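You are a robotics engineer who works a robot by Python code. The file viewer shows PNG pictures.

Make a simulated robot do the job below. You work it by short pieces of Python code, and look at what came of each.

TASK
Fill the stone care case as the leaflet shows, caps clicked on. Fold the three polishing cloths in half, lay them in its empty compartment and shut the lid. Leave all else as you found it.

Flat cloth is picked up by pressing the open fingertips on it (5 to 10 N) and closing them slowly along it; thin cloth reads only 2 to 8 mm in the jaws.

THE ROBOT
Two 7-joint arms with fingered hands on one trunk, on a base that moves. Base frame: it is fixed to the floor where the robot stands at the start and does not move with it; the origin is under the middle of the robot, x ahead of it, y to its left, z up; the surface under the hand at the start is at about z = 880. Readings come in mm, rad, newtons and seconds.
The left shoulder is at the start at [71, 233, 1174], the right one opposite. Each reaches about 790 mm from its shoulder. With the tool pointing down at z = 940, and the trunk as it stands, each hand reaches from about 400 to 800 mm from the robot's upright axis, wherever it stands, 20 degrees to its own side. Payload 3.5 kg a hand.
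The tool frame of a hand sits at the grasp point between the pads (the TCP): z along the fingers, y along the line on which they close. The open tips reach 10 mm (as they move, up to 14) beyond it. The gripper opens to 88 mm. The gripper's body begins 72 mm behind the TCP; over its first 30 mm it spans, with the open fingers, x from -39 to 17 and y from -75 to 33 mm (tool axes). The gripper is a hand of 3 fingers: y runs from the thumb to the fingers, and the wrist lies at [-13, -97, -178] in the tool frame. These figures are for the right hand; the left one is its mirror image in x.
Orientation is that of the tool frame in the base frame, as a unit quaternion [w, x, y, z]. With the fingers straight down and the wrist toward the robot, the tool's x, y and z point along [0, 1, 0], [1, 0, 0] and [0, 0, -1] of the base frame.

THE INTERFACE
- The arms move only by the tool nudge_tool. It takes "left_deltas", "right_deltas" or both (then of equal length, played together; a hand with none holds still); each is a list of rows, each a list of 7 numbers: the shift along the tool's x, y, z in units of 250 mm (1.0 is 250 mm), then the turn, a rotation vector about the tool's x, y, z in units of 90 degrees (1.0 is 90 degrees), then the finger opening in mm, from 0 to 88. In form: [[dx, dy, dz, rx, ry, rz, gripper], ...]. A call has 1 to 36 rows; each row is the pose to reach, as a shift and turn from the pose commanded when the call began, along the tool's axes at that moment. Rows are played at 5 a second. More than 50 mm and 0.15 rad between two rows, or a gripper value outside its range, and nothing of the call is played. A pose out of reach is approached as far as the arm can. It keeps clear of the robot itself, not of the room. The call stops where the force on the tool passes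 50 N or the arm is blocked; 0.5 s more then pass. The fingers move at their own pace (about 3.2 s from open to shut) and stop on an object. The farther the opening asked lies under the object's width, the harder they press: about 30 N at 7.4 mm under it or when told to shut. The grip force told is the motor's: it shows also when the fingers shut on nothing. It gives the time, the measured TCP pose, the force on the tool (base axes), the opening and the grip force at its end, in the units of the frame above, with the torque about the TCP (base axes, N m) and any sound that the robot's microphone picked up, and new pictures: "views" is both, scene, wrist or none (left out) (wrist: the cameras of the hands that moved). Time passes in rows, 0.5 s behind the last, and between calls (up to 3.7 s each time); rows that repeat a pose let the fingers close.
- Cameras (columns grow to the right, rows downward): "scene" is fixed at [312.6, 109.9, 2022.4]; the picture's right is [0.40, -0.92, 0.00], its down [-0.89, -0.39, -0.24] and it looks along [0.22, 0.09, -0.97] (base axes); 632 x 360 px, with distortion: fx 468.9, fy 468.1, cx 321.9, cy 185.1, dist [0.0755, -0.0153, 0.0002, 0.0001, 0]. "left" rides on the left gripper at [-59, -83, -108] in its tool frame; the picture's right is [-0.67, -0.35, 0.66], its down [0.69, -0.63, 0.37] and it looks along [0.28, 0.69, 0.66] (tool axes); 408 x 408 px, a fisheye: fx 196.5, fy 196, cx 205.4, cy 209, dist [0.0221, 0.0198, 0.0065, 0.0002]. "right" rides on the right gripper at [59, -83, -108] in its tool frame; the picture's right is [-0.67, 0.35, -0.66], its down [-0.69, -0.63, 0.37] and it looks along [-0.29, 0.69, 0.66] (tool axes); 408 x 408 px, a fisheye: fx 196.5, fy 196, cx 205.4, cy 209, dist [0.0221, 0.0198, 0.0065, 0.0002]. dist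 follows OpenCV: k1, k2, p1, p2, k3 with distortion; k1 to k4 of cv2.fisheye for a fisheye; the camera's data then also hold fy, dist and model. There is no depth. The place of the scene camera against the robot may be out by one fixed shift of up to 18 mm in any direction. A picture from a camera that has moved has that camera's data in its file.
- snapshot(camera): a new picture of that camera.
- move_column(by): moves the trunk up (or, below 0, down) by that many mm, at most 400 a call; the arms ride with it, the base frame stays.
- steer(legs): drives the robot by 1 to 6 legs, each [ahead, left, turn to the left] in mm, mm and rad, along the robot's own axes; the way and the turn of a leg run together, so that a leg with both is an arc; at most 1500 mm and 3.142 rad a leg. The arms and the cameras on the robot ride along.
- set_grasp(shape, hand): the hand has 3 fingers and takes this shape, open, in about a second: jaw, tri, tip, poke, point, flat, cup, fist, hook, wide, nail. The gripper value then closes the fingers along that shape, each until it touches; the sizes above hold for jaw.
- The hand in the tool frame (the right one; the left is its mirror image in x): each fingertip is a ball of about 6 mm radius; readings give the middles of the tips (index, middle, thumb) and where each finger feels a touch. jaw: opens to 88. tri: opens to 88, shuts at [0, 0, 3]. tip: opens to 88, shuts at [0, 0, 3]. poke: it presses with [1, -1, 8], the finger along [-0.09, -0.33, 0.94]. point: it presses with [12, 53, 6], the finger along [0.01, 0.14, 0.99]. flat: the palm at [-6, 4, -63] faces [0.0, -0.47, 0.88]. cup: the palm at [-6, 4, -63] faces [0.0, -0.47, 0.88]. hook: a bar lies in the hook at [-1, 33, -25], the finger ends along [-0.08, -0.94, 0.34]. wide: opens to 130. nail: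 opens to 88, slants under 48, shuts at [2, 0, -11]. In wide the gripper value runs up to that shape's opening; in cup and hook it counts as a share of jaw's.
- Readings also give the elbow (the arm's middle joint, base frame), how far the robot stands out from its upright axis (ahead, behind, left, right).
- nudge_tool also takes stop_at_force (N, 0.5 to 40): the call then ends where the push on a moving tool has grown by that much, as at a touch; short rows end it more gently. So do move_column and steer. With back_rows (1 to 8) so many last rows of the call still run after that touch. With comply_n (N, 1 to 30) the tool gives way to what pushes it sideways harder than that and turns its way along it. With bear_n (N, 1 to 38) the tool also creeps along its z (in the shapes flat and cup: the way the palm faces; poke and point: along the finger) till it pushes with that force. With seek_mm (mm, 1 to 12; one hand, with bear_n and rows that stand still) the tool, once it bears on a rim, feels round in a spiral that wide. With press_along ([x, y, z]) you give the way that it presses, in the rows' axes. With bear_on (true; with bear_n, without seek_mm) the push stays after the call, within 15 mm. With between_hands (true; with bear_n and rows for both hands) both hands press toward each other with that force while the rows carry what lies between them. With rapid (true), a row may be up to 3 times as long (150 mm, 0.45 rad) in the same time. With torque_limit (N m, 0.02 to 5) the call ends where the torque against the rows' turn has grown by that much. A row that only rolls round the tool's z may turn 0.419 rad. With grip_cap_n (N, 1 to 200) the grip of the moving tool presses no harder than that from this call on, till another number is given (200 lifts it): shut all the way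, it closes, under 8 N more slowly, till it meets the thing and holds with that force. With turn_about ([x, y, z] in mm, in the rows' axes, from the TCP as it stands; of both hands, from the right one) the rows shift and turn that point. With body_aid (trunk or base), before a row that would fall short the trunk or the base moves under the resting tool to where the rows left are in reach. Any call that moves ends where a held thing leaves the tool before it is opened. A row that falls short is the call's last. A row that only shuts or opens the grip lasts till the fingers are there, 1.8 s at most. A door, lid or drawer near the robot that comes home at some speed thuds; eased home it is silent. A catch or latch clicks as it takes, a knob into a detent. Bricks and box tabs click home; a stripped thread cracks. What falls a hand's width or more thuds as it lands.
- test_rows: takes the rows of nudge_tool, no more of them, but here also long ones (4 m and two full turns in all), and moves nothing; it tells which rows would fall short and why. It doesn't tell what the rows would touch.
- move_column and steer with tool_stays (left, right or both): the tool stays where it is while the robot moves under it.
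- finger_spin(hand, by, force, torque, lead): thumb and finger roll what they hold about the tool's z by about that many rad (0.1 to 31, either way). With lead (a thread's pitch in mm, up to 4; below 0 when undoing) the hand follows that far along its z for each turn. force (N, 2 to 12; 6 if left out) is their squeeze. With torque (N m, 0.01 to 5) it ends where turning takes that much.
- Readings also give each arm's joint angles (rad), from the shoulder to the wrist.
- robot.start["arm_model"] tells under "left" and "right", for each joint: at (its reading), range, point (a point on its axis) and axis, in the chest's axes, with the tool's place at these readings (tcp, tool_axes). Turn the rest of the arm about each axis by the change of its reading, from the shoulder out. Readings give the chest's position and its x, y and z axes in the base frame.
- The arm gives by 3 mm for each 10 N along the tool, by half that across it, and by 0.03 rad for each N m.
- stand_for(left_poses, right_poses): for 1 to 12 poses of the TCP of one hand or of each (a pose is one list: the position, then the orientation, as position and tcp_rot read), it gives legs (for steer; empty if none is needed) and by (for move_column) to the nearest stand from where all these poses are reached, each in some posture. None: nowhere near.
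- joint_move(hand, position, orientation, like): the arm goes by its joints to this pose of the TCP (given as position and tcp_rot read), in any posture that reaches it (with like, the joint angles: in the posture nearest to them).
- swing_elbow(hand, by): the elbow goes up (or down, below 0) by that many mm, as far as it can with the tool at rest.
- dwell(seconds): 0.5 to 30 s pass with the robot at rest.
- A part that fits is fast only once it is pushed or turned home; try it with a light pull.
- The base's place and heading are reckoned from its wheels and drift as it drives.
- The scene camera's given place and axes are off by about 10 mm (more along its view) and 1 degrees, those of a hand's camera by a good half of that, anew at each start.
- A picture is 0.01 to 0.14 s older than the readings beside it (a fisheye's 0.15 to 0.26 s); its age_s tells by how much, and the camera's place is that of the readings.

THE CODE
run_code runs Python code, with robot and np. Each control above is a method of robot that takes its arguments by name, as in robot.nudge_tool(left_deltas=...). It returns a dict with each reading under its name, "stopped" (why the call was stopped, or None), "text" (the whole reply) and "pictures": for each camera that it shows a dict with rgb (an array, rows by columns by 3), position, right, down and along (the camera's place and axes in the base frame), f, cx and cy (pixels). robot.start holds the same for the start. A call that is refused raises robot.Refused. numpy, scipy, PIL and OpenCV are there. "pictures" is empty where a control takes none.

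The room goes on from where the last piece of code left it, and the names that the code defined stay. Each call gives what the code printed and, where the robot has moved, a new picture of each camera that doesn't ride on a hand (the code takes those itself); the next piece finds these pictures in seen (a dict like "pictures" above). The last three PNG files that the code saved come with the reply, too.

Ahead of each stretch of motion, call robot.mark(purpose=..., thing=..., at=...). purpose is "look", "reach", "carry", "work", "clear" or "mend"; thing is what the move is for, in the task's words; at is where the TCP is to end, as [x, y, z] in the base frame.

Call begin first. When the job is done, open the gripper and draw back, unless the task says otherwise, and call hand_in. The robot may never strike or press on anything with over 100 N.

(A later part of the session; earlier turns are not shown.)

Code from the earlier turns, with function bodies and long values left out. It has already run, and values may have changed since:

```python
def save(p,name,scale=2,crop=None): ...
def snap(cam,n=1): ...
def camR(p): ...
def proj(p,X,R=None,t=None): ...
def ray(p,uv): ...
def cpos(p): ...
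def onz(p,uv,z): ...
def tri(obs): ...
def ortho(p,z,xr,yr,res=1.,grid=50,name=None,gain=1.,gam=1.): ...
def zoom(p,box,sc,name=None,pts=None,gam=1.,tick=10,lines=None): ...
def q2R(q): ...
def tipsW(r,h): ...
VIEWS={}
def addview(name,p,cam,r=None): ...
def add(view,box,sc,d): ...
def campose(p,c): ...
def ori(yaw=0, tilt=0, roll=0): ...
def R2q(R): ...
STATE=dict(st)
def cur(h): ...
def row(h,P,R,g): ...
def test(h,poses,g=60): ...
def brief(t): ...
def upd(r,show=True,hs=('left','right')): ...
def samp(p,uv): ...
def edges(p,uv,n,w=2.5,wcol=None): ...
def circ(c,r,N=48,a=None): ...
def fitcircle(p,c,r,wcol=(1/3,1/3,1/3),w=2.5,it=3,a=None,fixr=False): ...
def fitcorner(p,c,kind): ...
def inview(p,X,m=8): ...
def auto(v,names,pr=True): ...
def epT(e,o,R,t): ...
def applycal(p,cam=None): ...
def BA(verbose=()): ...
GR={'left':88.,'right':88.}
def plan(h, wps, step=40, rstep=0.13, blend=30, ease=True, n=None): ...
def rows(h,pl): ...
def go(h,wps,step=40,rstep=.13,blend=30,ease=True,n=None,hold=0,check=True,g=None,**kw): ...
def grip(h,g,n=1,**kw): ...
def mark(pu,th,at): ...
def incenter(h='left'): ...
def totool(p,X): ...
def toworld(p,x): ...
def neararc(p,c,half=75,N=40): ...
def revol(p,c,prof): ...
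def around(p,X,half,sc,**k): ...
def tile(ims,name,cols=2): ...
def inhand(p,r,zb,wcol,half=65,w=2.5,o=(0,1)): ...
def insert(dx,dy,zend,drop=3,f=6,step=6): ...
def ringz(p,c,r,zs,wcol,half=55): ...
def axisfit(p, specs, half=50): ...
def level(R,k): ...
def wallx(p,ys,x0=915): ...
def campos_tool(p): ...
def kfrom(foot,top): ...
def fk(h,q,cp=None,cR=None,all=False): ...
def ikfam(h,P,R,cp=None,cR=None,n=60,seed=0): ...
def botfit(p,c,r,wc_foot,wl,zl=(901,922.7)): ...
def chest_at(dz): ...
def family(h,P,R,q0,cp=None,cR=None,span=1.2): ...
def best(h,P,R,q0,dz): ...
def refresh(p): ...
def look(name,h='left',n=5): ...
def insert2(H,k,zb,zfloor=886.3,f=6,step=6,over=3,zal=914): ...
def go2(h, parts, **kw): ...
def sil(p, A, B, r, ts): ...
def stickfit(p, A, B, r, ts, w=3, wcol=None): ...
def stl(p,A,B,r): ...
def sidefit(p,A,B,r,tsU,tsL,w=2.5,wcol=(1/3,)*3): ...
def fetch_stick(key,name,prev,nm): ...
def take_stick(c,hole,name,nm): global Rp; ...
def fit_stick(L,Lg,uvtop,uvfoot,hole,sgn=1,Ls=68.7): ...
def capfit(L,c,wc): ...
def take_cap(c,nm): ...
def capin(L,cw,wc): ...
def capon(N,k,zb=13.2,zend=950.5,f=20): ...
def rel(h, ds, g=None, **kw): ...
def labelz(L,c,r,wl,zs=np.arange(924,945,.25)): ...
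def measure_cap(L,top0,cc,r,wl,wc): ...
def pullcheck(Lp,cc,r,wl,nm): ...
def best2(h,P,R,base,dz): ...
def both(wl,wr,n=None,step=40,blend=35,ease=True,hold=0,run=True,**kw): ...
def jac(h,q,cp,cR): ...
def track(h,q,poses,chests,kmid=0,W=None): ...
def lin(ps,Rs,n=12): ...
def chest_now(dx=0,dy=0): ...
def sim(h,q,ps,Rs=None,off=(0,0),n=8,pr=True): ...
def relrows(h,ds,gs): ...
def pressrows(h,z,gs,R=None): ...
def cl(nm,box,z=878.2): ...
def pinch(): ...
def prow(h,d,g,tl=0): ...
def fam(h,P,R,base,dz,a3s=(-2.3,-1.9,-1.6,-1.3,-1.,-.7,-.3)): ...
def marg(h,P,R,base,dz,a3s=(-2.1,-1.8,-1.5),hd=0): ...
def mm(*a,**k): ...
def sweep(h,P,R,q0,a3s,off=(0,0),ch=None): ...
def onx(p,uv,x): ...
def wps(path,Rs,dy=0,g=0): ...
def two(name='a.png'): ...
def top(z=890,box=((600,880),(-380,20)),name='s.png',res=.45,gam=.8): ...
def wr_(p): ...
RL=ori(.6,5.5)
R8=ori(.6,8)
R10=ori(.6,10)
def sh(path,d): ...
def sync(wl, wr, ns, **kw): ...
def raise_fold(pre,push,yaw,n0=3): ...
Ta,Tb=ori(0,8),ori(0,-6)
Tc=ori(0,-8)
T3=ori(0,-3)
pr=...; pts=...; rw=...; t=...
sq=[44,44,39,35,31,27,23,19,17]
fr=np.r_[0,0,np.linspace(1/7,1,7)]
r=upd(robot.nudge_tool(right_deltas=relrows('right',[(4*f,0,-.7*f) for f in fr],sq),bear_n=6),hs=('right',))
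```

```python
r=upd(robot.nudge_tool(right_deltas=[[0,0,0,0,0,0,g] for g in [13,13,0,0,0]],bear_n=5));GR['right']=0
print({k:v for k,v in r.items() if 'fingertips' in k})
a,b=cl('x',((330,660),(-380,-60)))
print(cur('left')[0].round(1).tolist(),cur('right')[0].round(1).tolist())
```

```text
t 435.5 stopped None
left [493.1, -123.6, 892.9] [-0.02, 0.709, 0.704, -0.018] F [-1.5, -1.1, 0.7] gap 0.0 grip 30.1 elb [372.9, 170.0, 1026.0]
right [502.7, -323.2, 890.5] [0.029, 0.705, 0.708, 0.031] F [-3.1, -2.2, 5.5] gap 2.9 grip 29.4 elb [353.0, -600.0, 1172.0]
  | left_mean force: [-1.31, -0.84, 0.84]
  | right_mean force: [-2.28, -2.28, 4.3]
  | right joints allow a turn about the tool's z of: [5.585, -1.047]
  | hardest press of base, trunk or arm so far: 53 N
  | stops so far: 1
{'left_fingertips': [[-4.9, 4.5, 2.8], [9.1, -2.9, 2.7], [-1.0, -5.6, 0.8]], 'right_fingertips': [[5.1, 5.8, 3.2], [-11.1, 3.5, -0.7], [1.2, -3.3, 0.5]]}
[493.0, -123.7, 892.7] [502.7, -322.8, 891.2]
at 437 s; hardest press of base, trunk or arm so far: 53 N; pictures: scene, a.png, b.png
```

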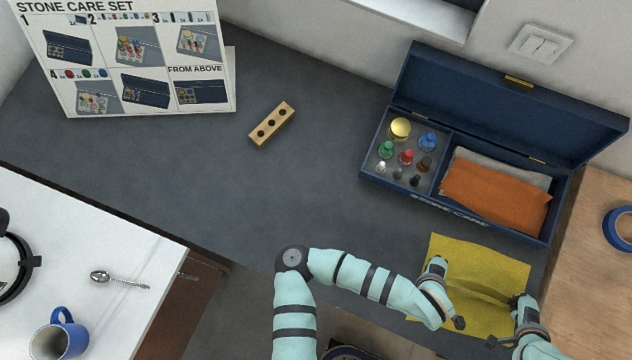

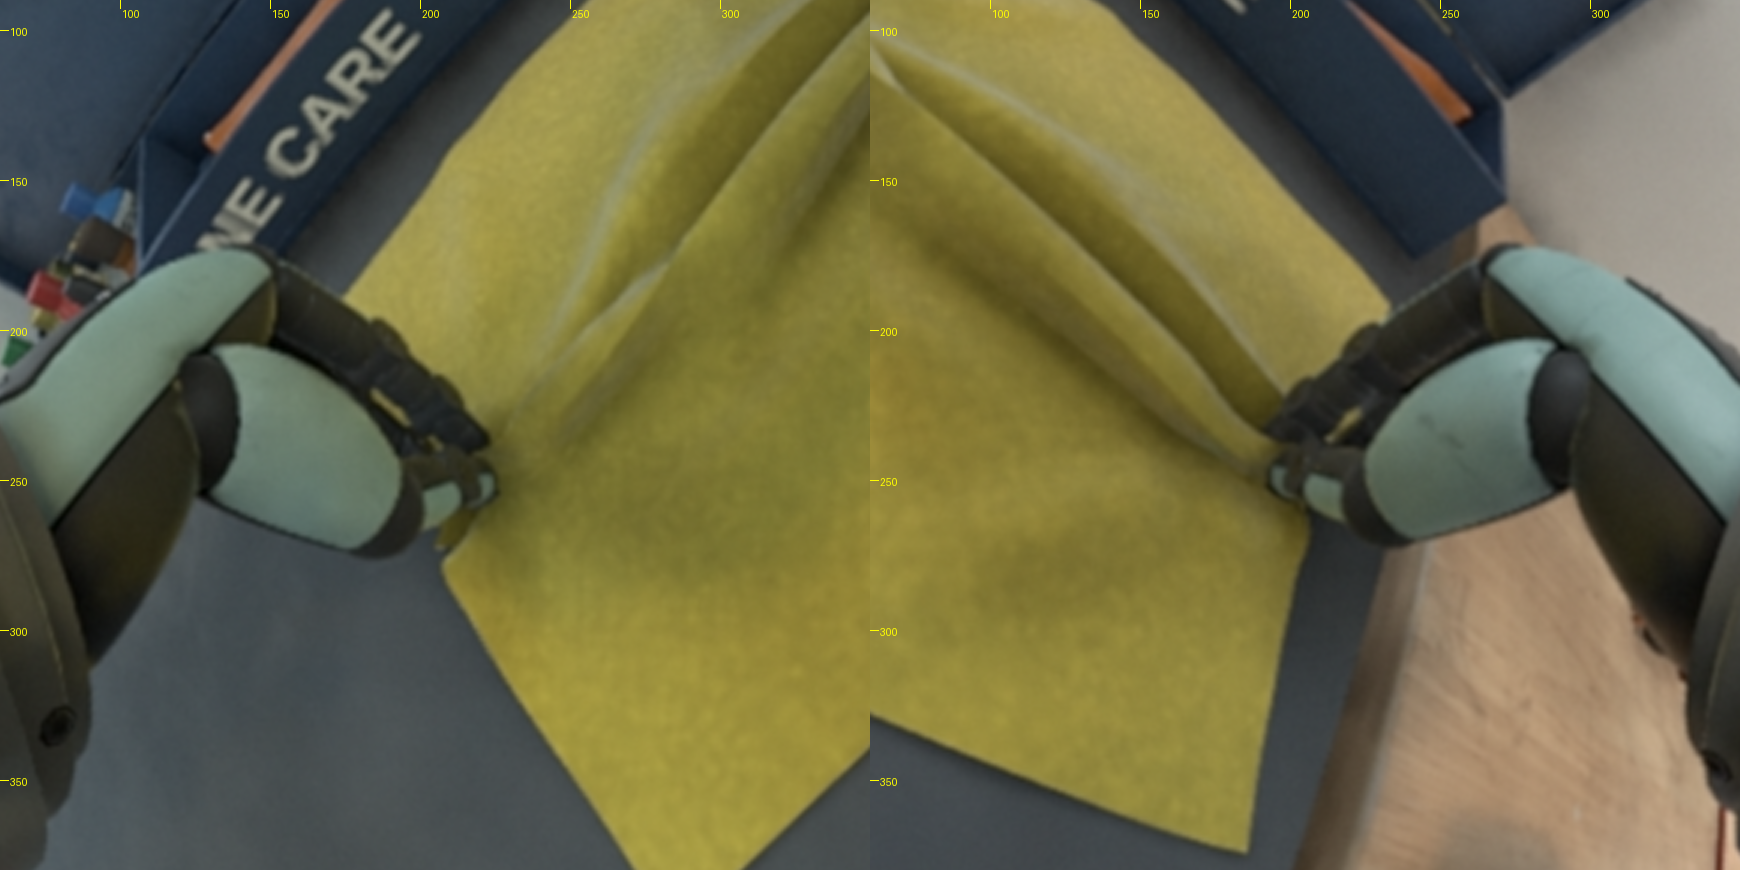

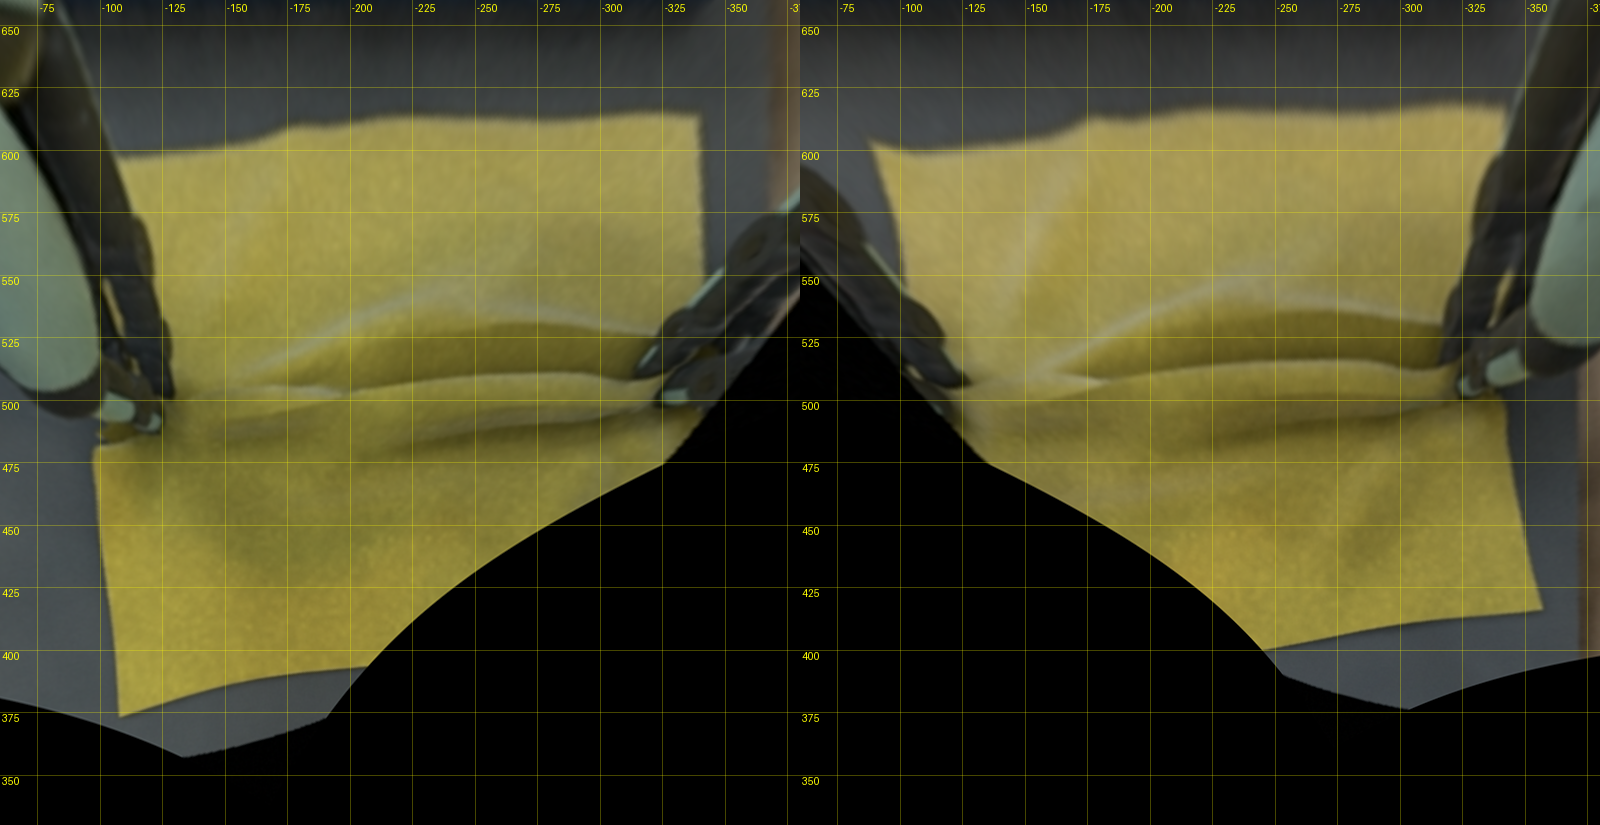

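```python
mark('carry','yellow polishing cloth',(540,-104,1035))
print(np.linalg.norm(cur('left')[0]-cur('right')[0]))
wl=[((502,-121,975),ori(.6,2),0),((540,-104,1035),RL,0)];wr=[((507,-320.3,975),RL,0),((542,-303.4,1035),RL,0)]
r=both(wl,wr,step=22,blend=35)
print(STATE['left_joint angles'],STATE['right_joint angles'],{k:v for k,v in r.items() if 'fingertips' in k})
a,b=two();p=top(930,box=((420,880),(-400,20)),res=.6)
```

```text
199.3859870641389
t 439.4 stopped None
left [540.3, -104.2, 1034.6] [0.033, 0.703, 0.709, 0.034] F [-0.5, 0.0, 0.5] gap 0.0 grip 29.8 elb [381.0, 175.0, 1109.0]
right [542.6, -304.6, 1032.8] [0.032, 0.702, 0.711, 0.033] F [-1.0, -1.6, -1.3] gap 0.0 grip 30.0 elb [333.0, -588.0, 1240.0]
  | left joints allow a turn about the tool's z of: [2.269, -1.396]
  | right joints allow a turn about the tool's z of: [5.76, -0.698]
  | hardest press of base, trunk or arm so far: 53 N
  | stops so far: 1
[1.569, 0.897, -0.84, 2.059, 1.777, -2.238, 2.115] [2.115, 1.124, -1.553, 2.08, -2.361, 1.522, -2.086] {'left_fingertips': [[-4.9, 4.5, 2.8], [9.1, -2.9, 2.7], [-1.0, -5.6, 0.8]], 'right_fingertips': [[4.5, 2.8, 3.0], [-10.7, 3.1, 2.6], [-2.0, -1.8, 1.0]]}
at 441 s; hardest press of base, trunk or arm so far: 53 N; pictures: scene, a.png, s.png
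```

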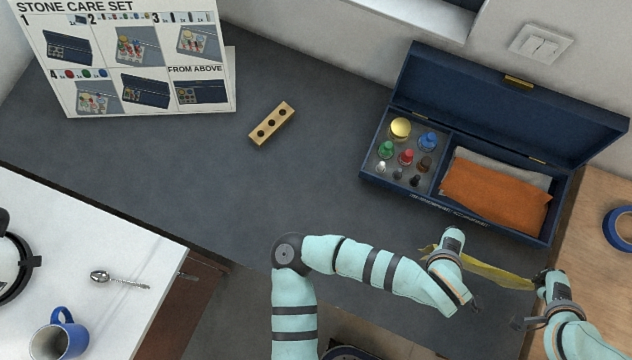

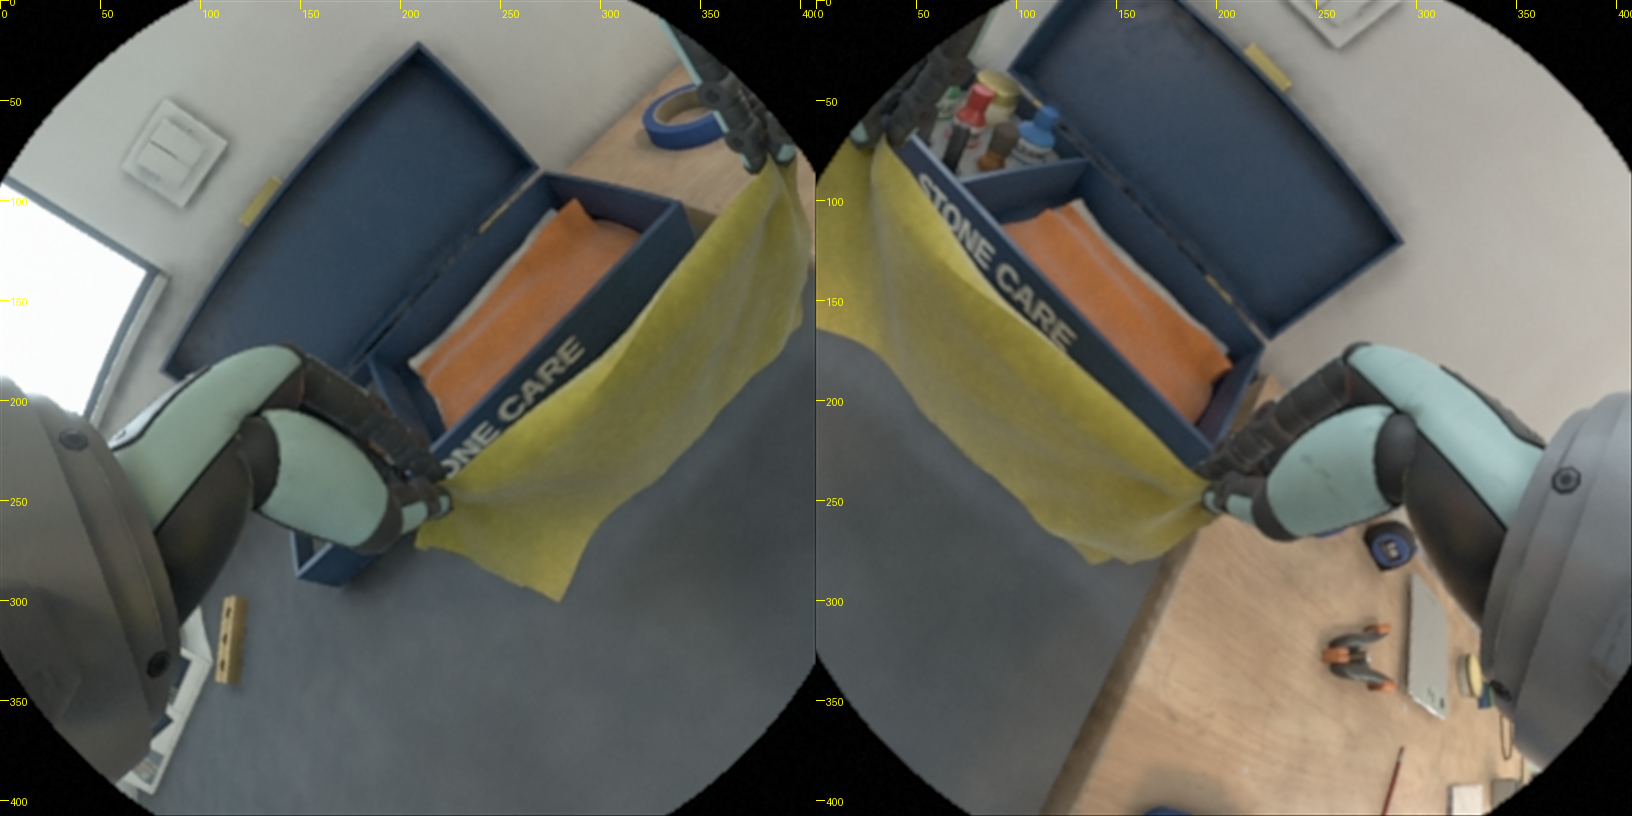

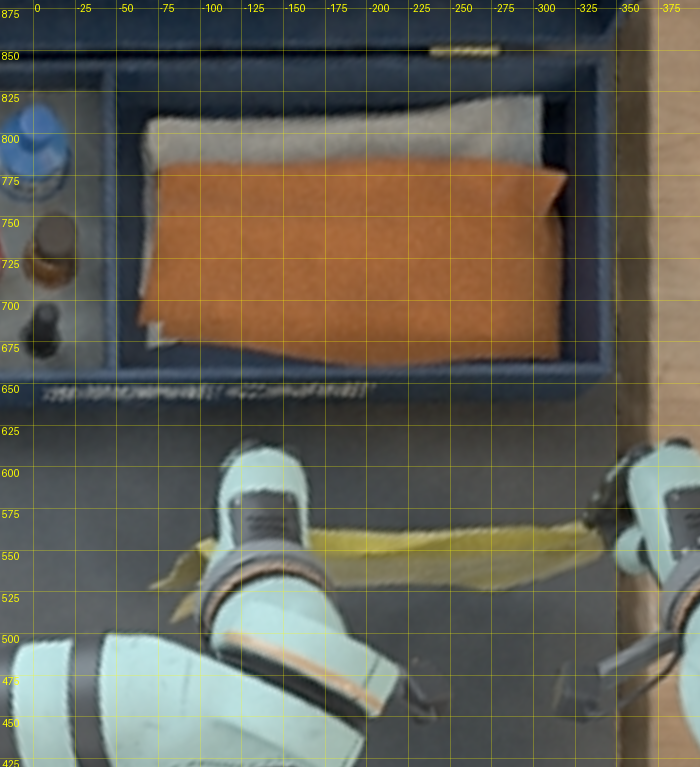

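```python
for nm,u_,v_ in[('orange R fold',(288,100),(207,186)),('orange L fold',(211,188),(115,104.5)),('white L fold',(204.5,181),(133,100)),('rear R rim corner',(271,85),(224,170)),('divider rear',(185,177),(135,78))]:
    X,e=tri([(a,np.array(u_,float)),(b,np.array(v_,float))]);print(nm,X.round().tolist(),e)
```

```text
orange R fold [801.0, -332.0, 905.0] [array([0.5, 0.5]), array([ 0.5, -0.5])]
orange L fold [745.0, -87.0, 921.0] [array([2.2, 1.8]), array([ 2. , -2.2])]
white L fold [844.0, -68.0, 888.0] [array([-0.3, -0.3]), array([-0.4,  0.3])]
rear R rim corner [831.0, -332.0, 945.0] [array([-0., -0.]), array([-0.,  0.])]
divider rear [809.0, -58.0, 951.0] [array([0.1, 0.1]), array([ 0.2, -0.1])]
at 441 s; hardest press of base, trunk or arm so far: 53 N; pictures: none, as the robot has not moved
```

```python
mark('carry','yellow polishing cloth',(792,-98,922))
pC=[(600,-98,1033),(668,-98,1022),(718,-98,977),(750,-98,936),(792,-98,922)]
RC=[RL]*2+[R8,R10,R10]
r=both(wps(pC,RC),wps(sh(pC,[2,-199.6,0]),RC),step=22,blend=40)
if r is not None:
    a,b=two();p=top(905)
    tile([ortho(p,905,(640,840),(-345,-35),.38,25,gam=.9) for p in(a,b)],'b.png')
```

```text
t 444.9 stopped None
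left [793.1, -98.3, 922.4] [0.062, 0.701, 0.708, 0.061] F [-0.4, -1.1, 0.4] gap 0.0 grip 30.1 elb [410.0, 50.0, 1054.0]
right [795.0, -299.2, 921.9] [0.061, 0.701, 0.708, 0.059] F [-1.7, -0.6, 0.3] gap 0.0 grip 30.1 elb [412.0, -448.0, 1115.0]
  | left joints allow a turn about the tool's z of: [0.698, -0.524]
  | right joints allow a turn about the tool's z of: [0.524, -0.175]
  | hardest press of base, trunk or arm so far: 53 N
  | stops so far: 1
at 457 s; hardest press of base, trunk or arm so far: 53 N; pictures: scene, a.png, s.png, b.png
```

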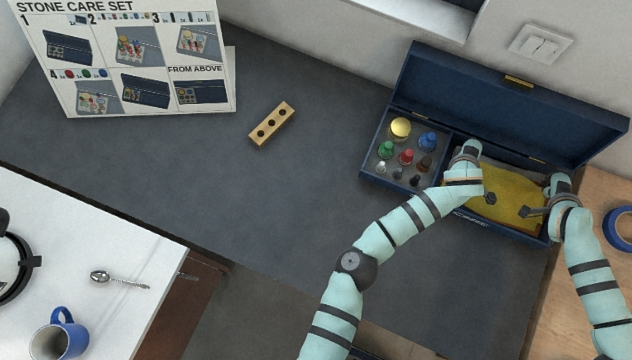

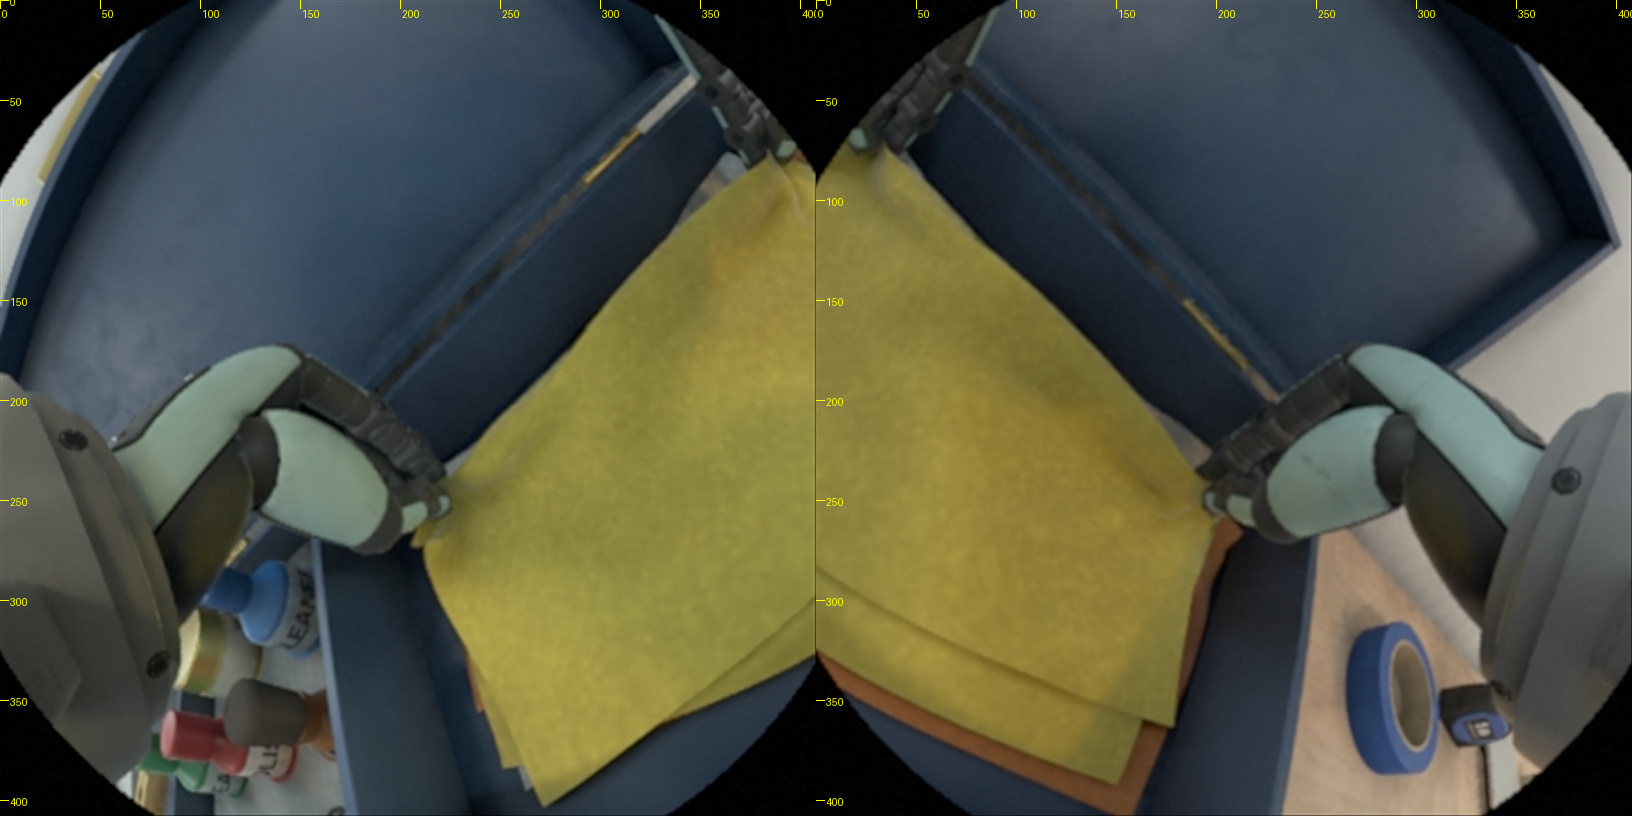

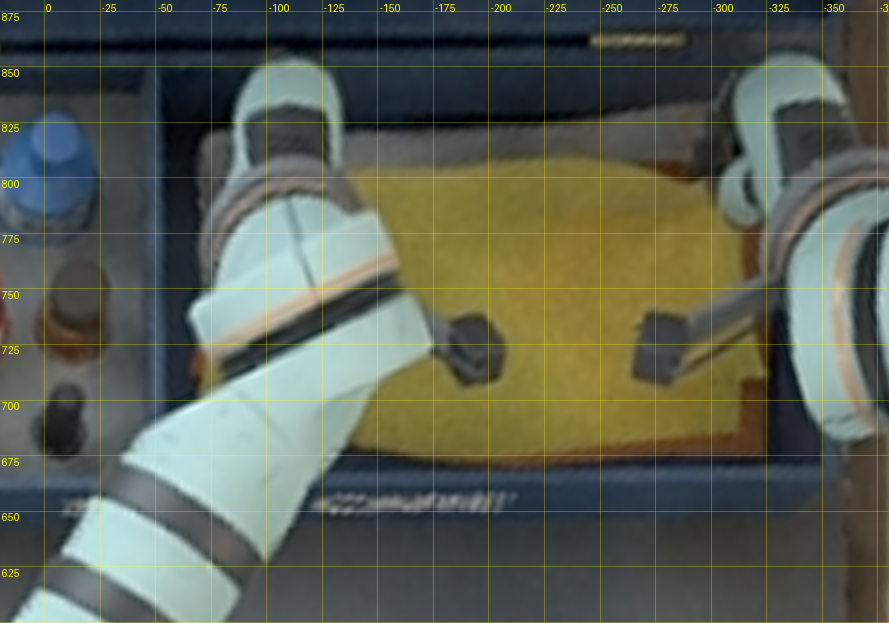

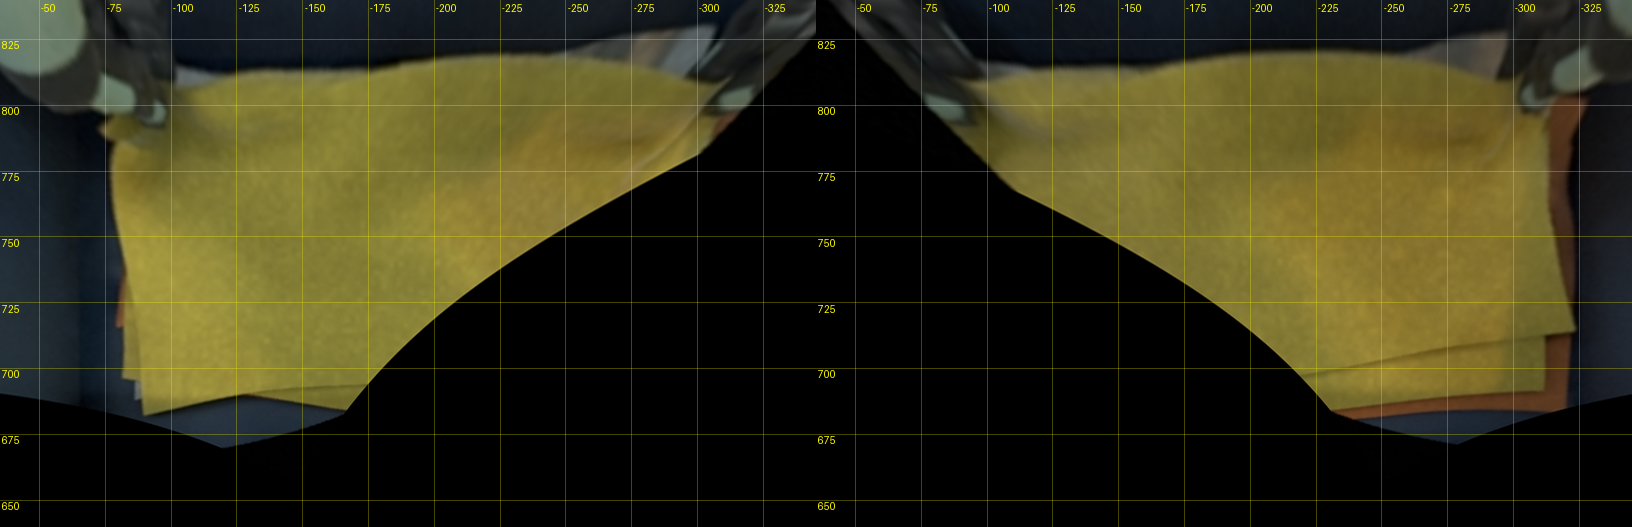

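```python
mark('clear','yellow polishing cloth',(755,-98,1000))
ds=[(0,0,0),(0,0,0),(0,0,4),(-2,0,16),(-8,0,36),(-20,0,58),(-36,0,76)]
r=upd(robot.nudge_tool(left_deltas=relrows('left',ds,[22]*7),right_deltas=relrows('right',ds,[22]*7)));GR['left']=GR['right']=22
a,b=two();p=top(910,box=((600,880),(-380,160)))
tile([ortho(p,908,(640,840),(-345,-35),.38,25,gam=.9) for p in(a,b)],'b.png')
```

```text
t 460.5 stopped None
left [756.8, -98.3, 997.9] [0.063, 0.701, 0.708, 0.062] F [-1.0, -0.4, 0.5] gap 22.3 grip 0.1 elb [409.0, 81.0, 1070.0]
right [758.1, -299.1, 997.4] [0.061, 0.701, 0.708, 0.06] F [-2.0, -1.6, -0.8] gap 23.3 grip 0.0 elb [400.0, -489.0, 1172.0]
  | left joints allow a turn about the tool's z of: [1.047, -0.873]
  | right joints allow a turn about the tool's z of: [0.873, -0.349]
  | hardest press of base, trunk or arm so far: 53 N
  | stops so far: 1
at 461 s; hardest press of base, trunk or arm so far: 53 N; pictures: scene, a.png, s.png, b.png
```

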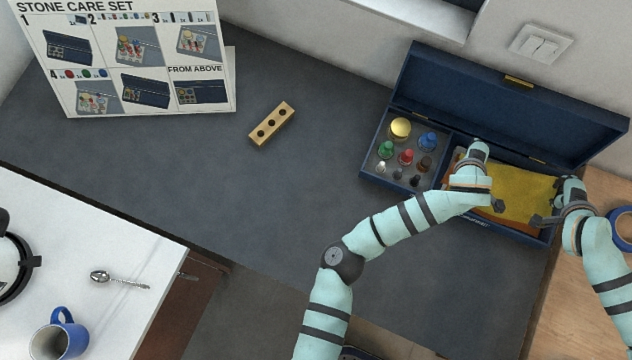

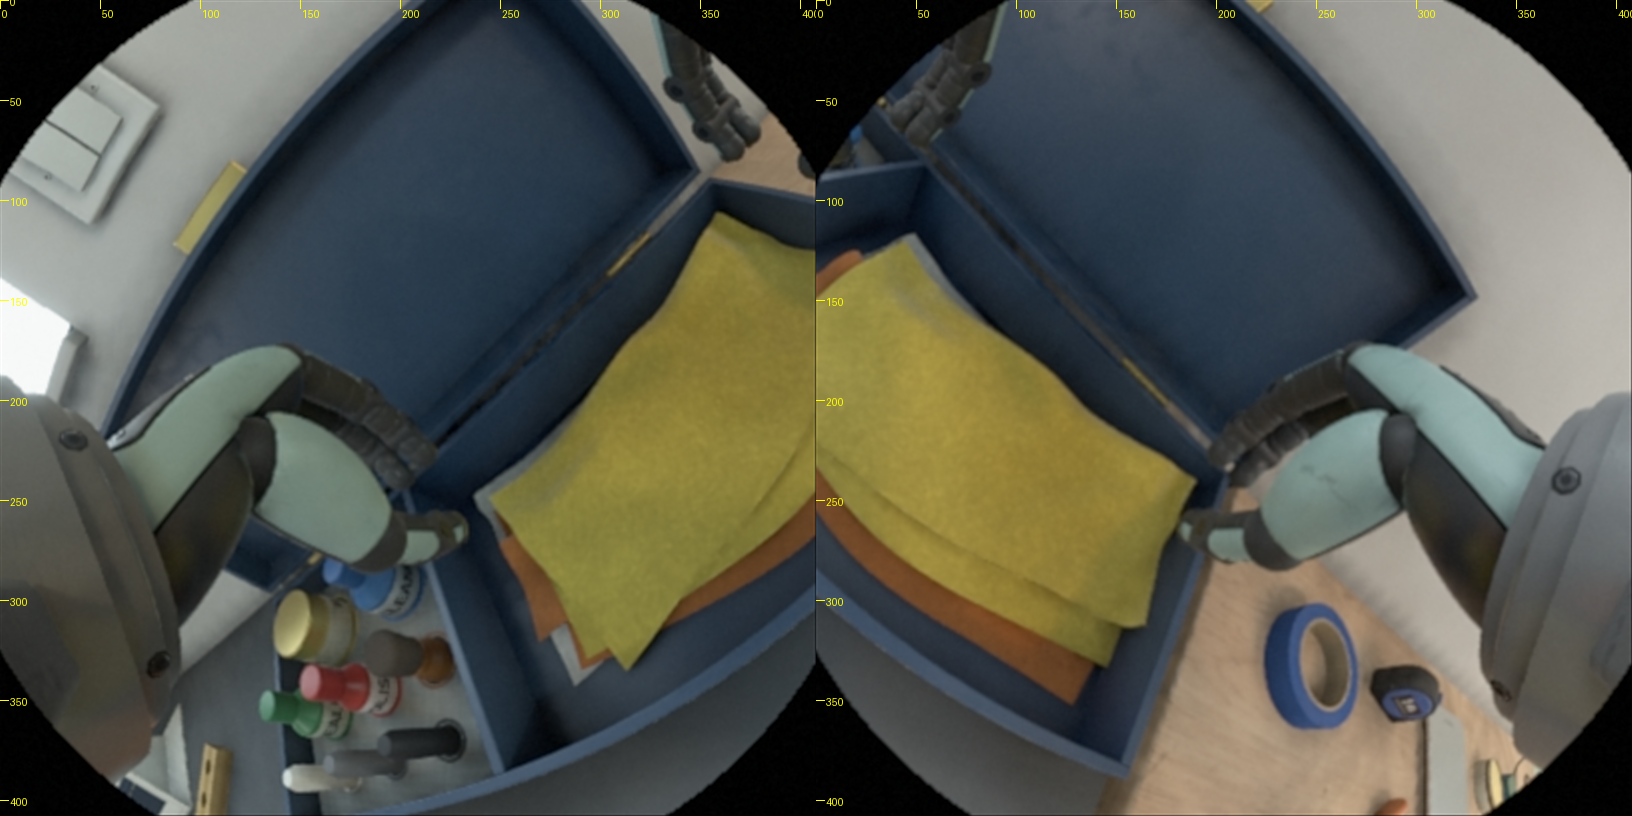

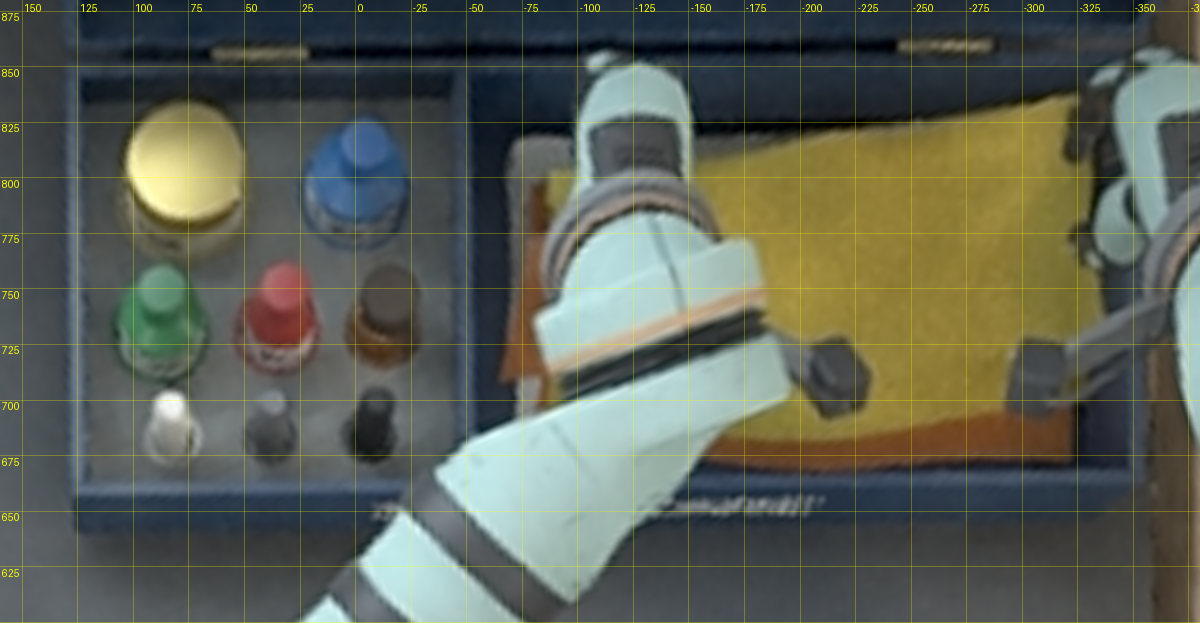

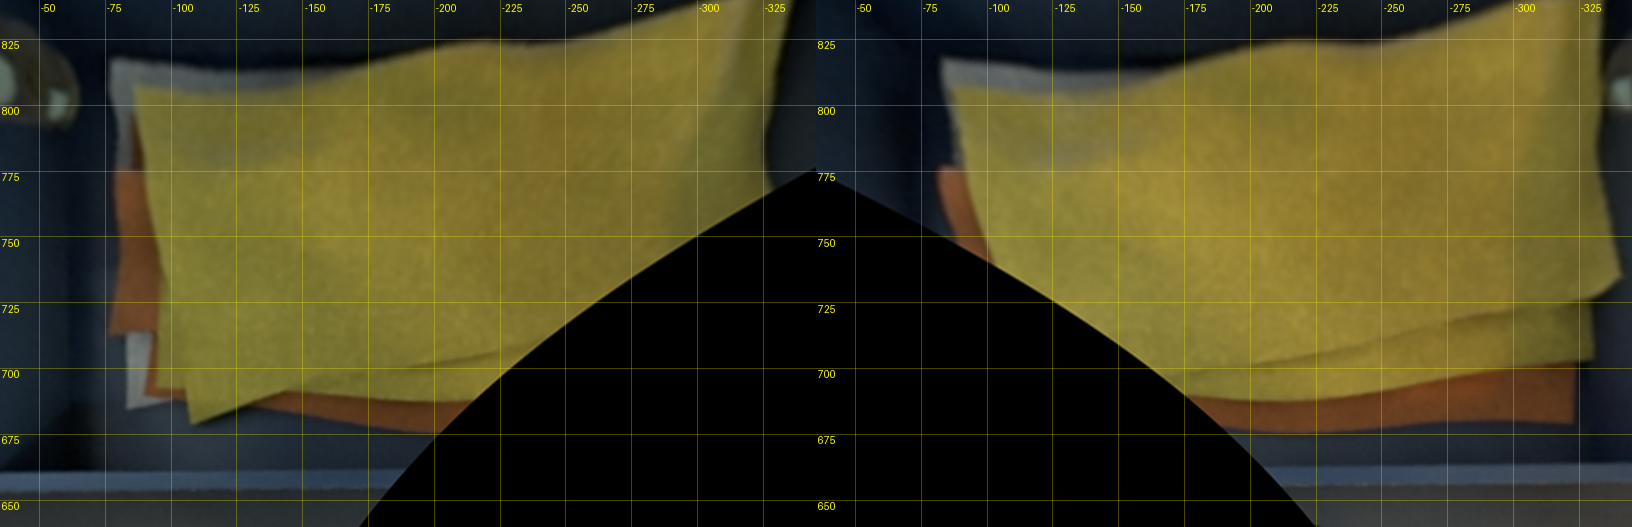

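```python
S=p
tile([zoom(S,(490,62,550,102),14,tick=10),zoom(a,(70,65,140,140),8,tick=10)],'a.png')
tile([zoom(S,(385,25,445,125),8,tick=10),zoom(S,(560,95,632,195),8,tick=10)],'b.png')
for k,v in VIEWS.items():
    uv=proj(v,np.array([[895,-106,1128.]]))[0]
    if v['cam']!='scene' and np.hypot(*(uv-205))<200 and uv[1]>5: print(k,uv.round().tolist(),v['position'].round().tolist())
```

```text
L0 [249.0, 53.0] [412.0, 129.0, 1313.0]
R0 [211.0, 76.0] [377.0, -208.0, 1278.0]
L1 [289.0, 36.0] [500.0, 196.0, 1312.0]
R1 [218.0, 99.0] [463.0, -141.0, 1278.0]
R2 [259.0, 64.0] [461.0, -142.0, 1159.0]
L18 [168.0, 13.0] [640.0, -34.0, 1097.0]
L24 [69.0, 100.0] [625.0, 122.0, 1077.0]
L25 [51.0, 88.0] [626.0, 122.0, 1035.0]
R3 [219.0, 97.0] [462.0, -144.0, 1272.0]
L48 [108.0, 50.0] [684.0, -25.0, 1098.0]
R4 [374.0, 184.0] [402.0, 267.0, 1076.0]
R5 [400.0, 178.0] [399.0, 288.0, 1000.0]
R6 [399.0, 179.0] [400.0, 288.0, 1001.0]
R7 [396.0, 175.0] [378.0, 289.0, 999.0]
R8 [390.0, 177.0] [373.0, 288.0, 994.0]
R9 [386.0, 180.0] [377.0, 289.0, 1022.0]
R10 [400.0, 184.0] [408.0, 298.0, 1035.0]
at 461 s; hardest press of base, trunk or arm so far: 53 N; pictures: a.png, b.png
```

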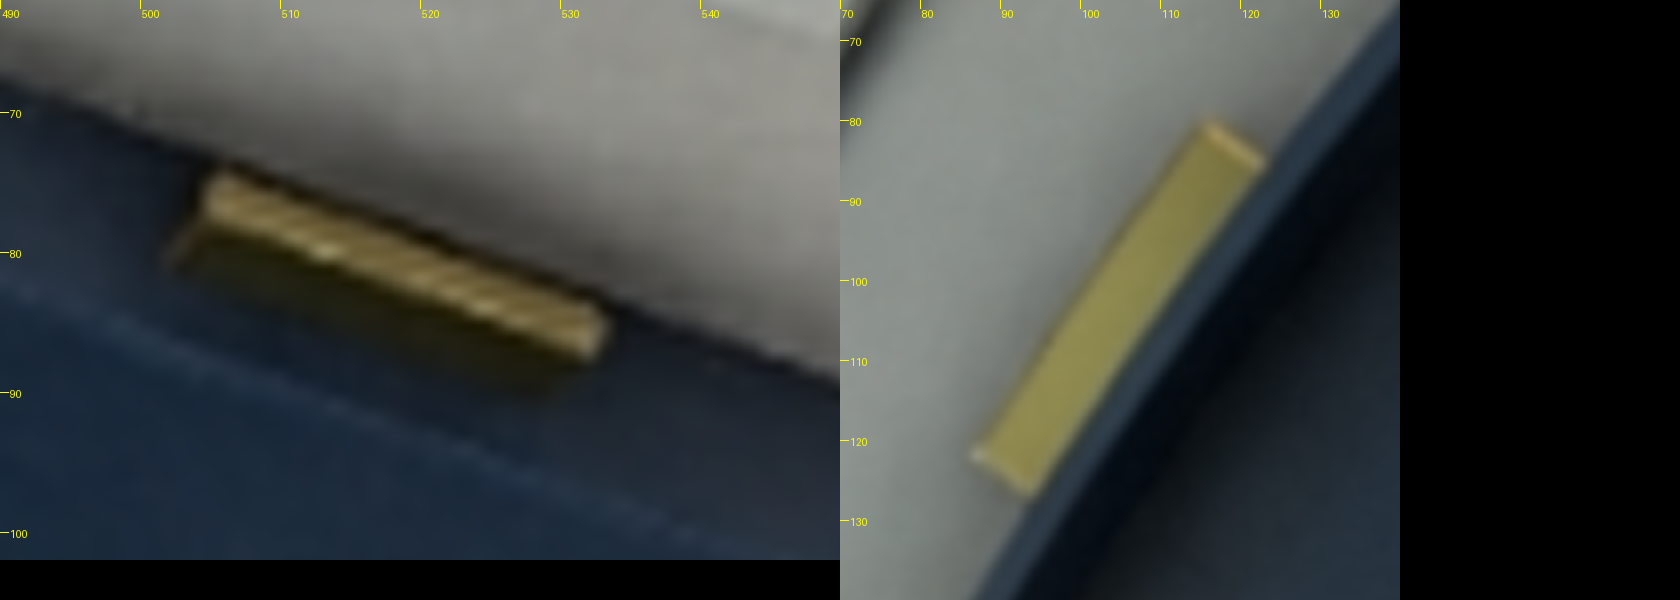

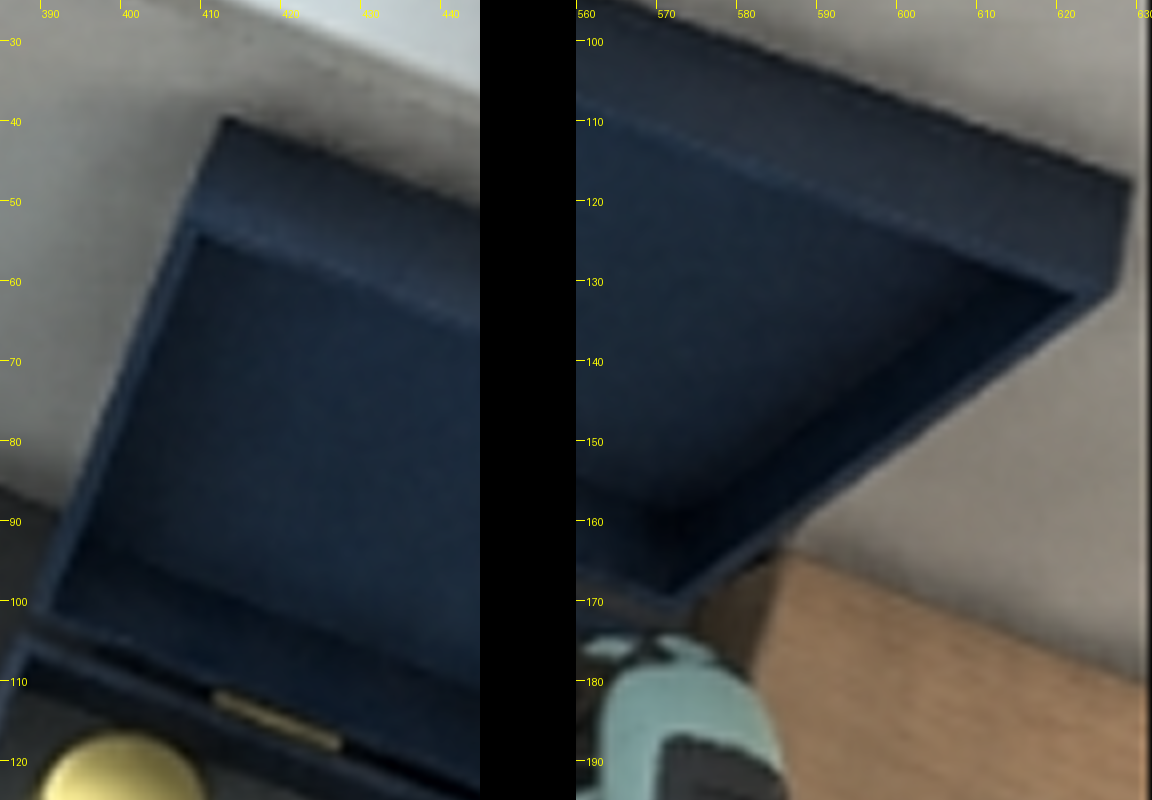

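```python
A=np.array
# scene camera in the present odometry frame: compare on the case's right rear rim corner and hinge
def T2(nm,obs):
    X,e=tri([(p_,A(u_,float)) for p_,u_ in obs]);print(nm,X.round(1).tolist(),[x.tolist() for x in e]);return X
tL=T2('tab top front L',[(S,(504.3,76.8)),(a,(87,122))])
tR=T2('tab top front R',[(S,(532.2,87.8)),(a,(115.2,81))])
lR=T2('lid rim top R',[(S,(627.3,131.5)),(b,(330.5,148))])
T2('hinge R right end',[(S,(556.5,166.5)),(a,(325,116))])
for z in(1112,1118,1124):
    print(z,'rimL',onz(S,A((407.7,51.5)),z).round().tolist(),'outL',onz(S,A((413,39.7)),z).round().tolist(),'rimR',onz(S,A((627.3,131.5)),z).round().tolist(),'outR',onz(S,A((629.5,117.7)),z).round().tolist(),'tab base L',onz(S,A((501.7,80.5)),z).round().tolist())
for z in(1128,1134,1140): print(z,'tab top',[onz(S,A(u_),z).round().tolist() for u_ in[(504.3,76.8),(505.7,74.2),(532.2,87.8),(533.7,85)]])
print('wall foot',onz(S,A((386,86.)),878).round().tolist(),onz(S,A((600,170.)),880).round().tolist())
zoom(b,(290,110,350,180),10,tick=10).save('a.png')
```

```text
tab top front L [895.0, -76.2, 1137.0] [[0.2, -0.0], [-0.1, 0.3]]
tab top front R [893.7, -135.1, 1136.5] [[-0.4, -0.1], [0.2, -0.6]]
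lid rim top R [884.2, -341.6, 1123.4] [[-0.0, -0.0], [0.1, 0.1]]
hinge R right end [861.4, -299.3, 921.8] [[-3.5, -3.4], [6.8, -4.2]]
1112 rimL [885.0, 130.0, 1112.0] outL [917.0, 130.0, 1112.0] rimR [891.0, -347.0, 1112.0] outR [923.0, -343.0, 1112.0] tab base L [901.0, -78.0, 1112.0]
1118 rimL [881.0, 130.0, 1118.0] outL [913.0, 129.0, 1118.0] rimR [888.0, -344.0, 1118.0] outR [919.0, -341.0, 1118.0] tab base L [897.0, -77.0, 1118.0]
1124 rimL [878.0, 129.0, 1124.0] outL [909.0, 129.0, 1124.0] rimR [884.0, -341.0, 1124.0] outR [915.0, -338.0, 1124.0] tab base L [893.0, -76.0, 1124.0]
1128 tab top [[901.0, -78.0, 1128.0], [908.0, -78.0, 1128.0], [899.0, -138.0, 1128.0], [907.0, -139.0, 1128.0]]
1134 tab top [[897.0, -76.0, 1134.0], [904.0, -77.0, 1134.0], [896.0, -137.0, 1134.0], [903.0, -137.0, 1134.0]]
1140 tab top [[893.0, -75.0, 1140.0], [900.0, -76.0, 1140.0], [892.0, -135.0, 1140.0], [899.0, -136.0, 1140.0]]
wall foot [914.0, 154.0, 878.0] [911.0, -426.0, 880.0]
at 461 s; hardest press of base, trunk or arm so far: 53 N; pictures: a.png
```

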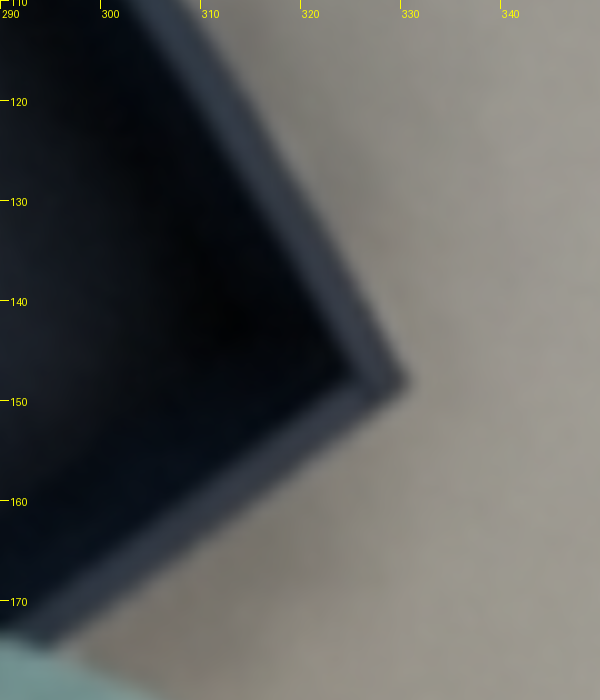

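```python
HX={'left':843.0,'right':848.0};HZ=936.;SY={'left':129.5,'right':-342.};TIP={'left':A([-5,9.5,3.]),'right':A([5,9.5,3.])}
def lidpose(h,ang,tilt,out=0,u_=150,w_=16):
    # ang: lid's opening in degrees; index fingertip on the lid's side face, `out` mm off it
    t=np.radians(ang);s=1 if h=='left' else -1
    C=A([HX[h]-u_*np.cos(t)+w_*np.sin(t),SY[h]+s*(6+out),HZ+u_*np.sin(t)+w_*np.cos(t)])
    R=ori(.6,tilt,-30*s)
    return C-R@TIP[h],R
for h in('left','right'):
    P,R=lidpose(h,100.7,45);print(h,P.round(1).tolist(),'z axis',R[:,2].round(2).tolist(),'wrist',(P+R@A([13 if h=='left' else -13,-97,-178])).round().tolist())
for base in[(70,-110),(80,-110),(80,-150)]:
    for h in('left','right'):
        print(base,h,[mm(h,*lidpose(h,an,tl),base,-60) for an,tl in[(100.7,45),(75,40),(45,32),(20,26),(0,20)]])
```

```text
left [879.7, 141.3, 1073.8] z axis [0.62, -0.49, -0.61] wrist [706.0, 240.0, 1110.0]
right [884.8, -353.9, 1073.8] z axis [0.61, 0.51, -0.61] wrist [713.0, -456.0, 1110.0]
(70, -110) left ['0.77/j3/1154', '0.77/j3/1185', '0.81/j4/1164', '0.66/j4/1181', '0.65/j4/1168']
(70, -110) right ['0.74/j5/1152', '0.70/j7/1155', '0.53/j5/1164', '0.37/j5/1156', '0.43/j5/1142']
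(80, -110) left ['0.77/j3/1159', '-1.75/j7/1158', '0.76/j4/1192', '0.62/j4/1182', '0.61/j4/1169']
(80, -110) right ['0.23/j5/1132', '0.49/j5/1157', '0.44/j5/1165', '0.31/j5/1158', '0.36/j5/1144']
(80, -150) left ['0.87/j4/1131', '0.77/j3/1183', '0.82/j4/1166', '0.68/j4/1160', '0.67/j4/1169']
(80, -150) right ['0.70/j5/1134', '0.07/j5/1158', '0.21/j5/1165', '0.14/j5/1156', '0.17/j5/1141']
at 461 s; hardest press of base, trunk or arm so far: 53 N; pictures: none, as the robot has not moved
```

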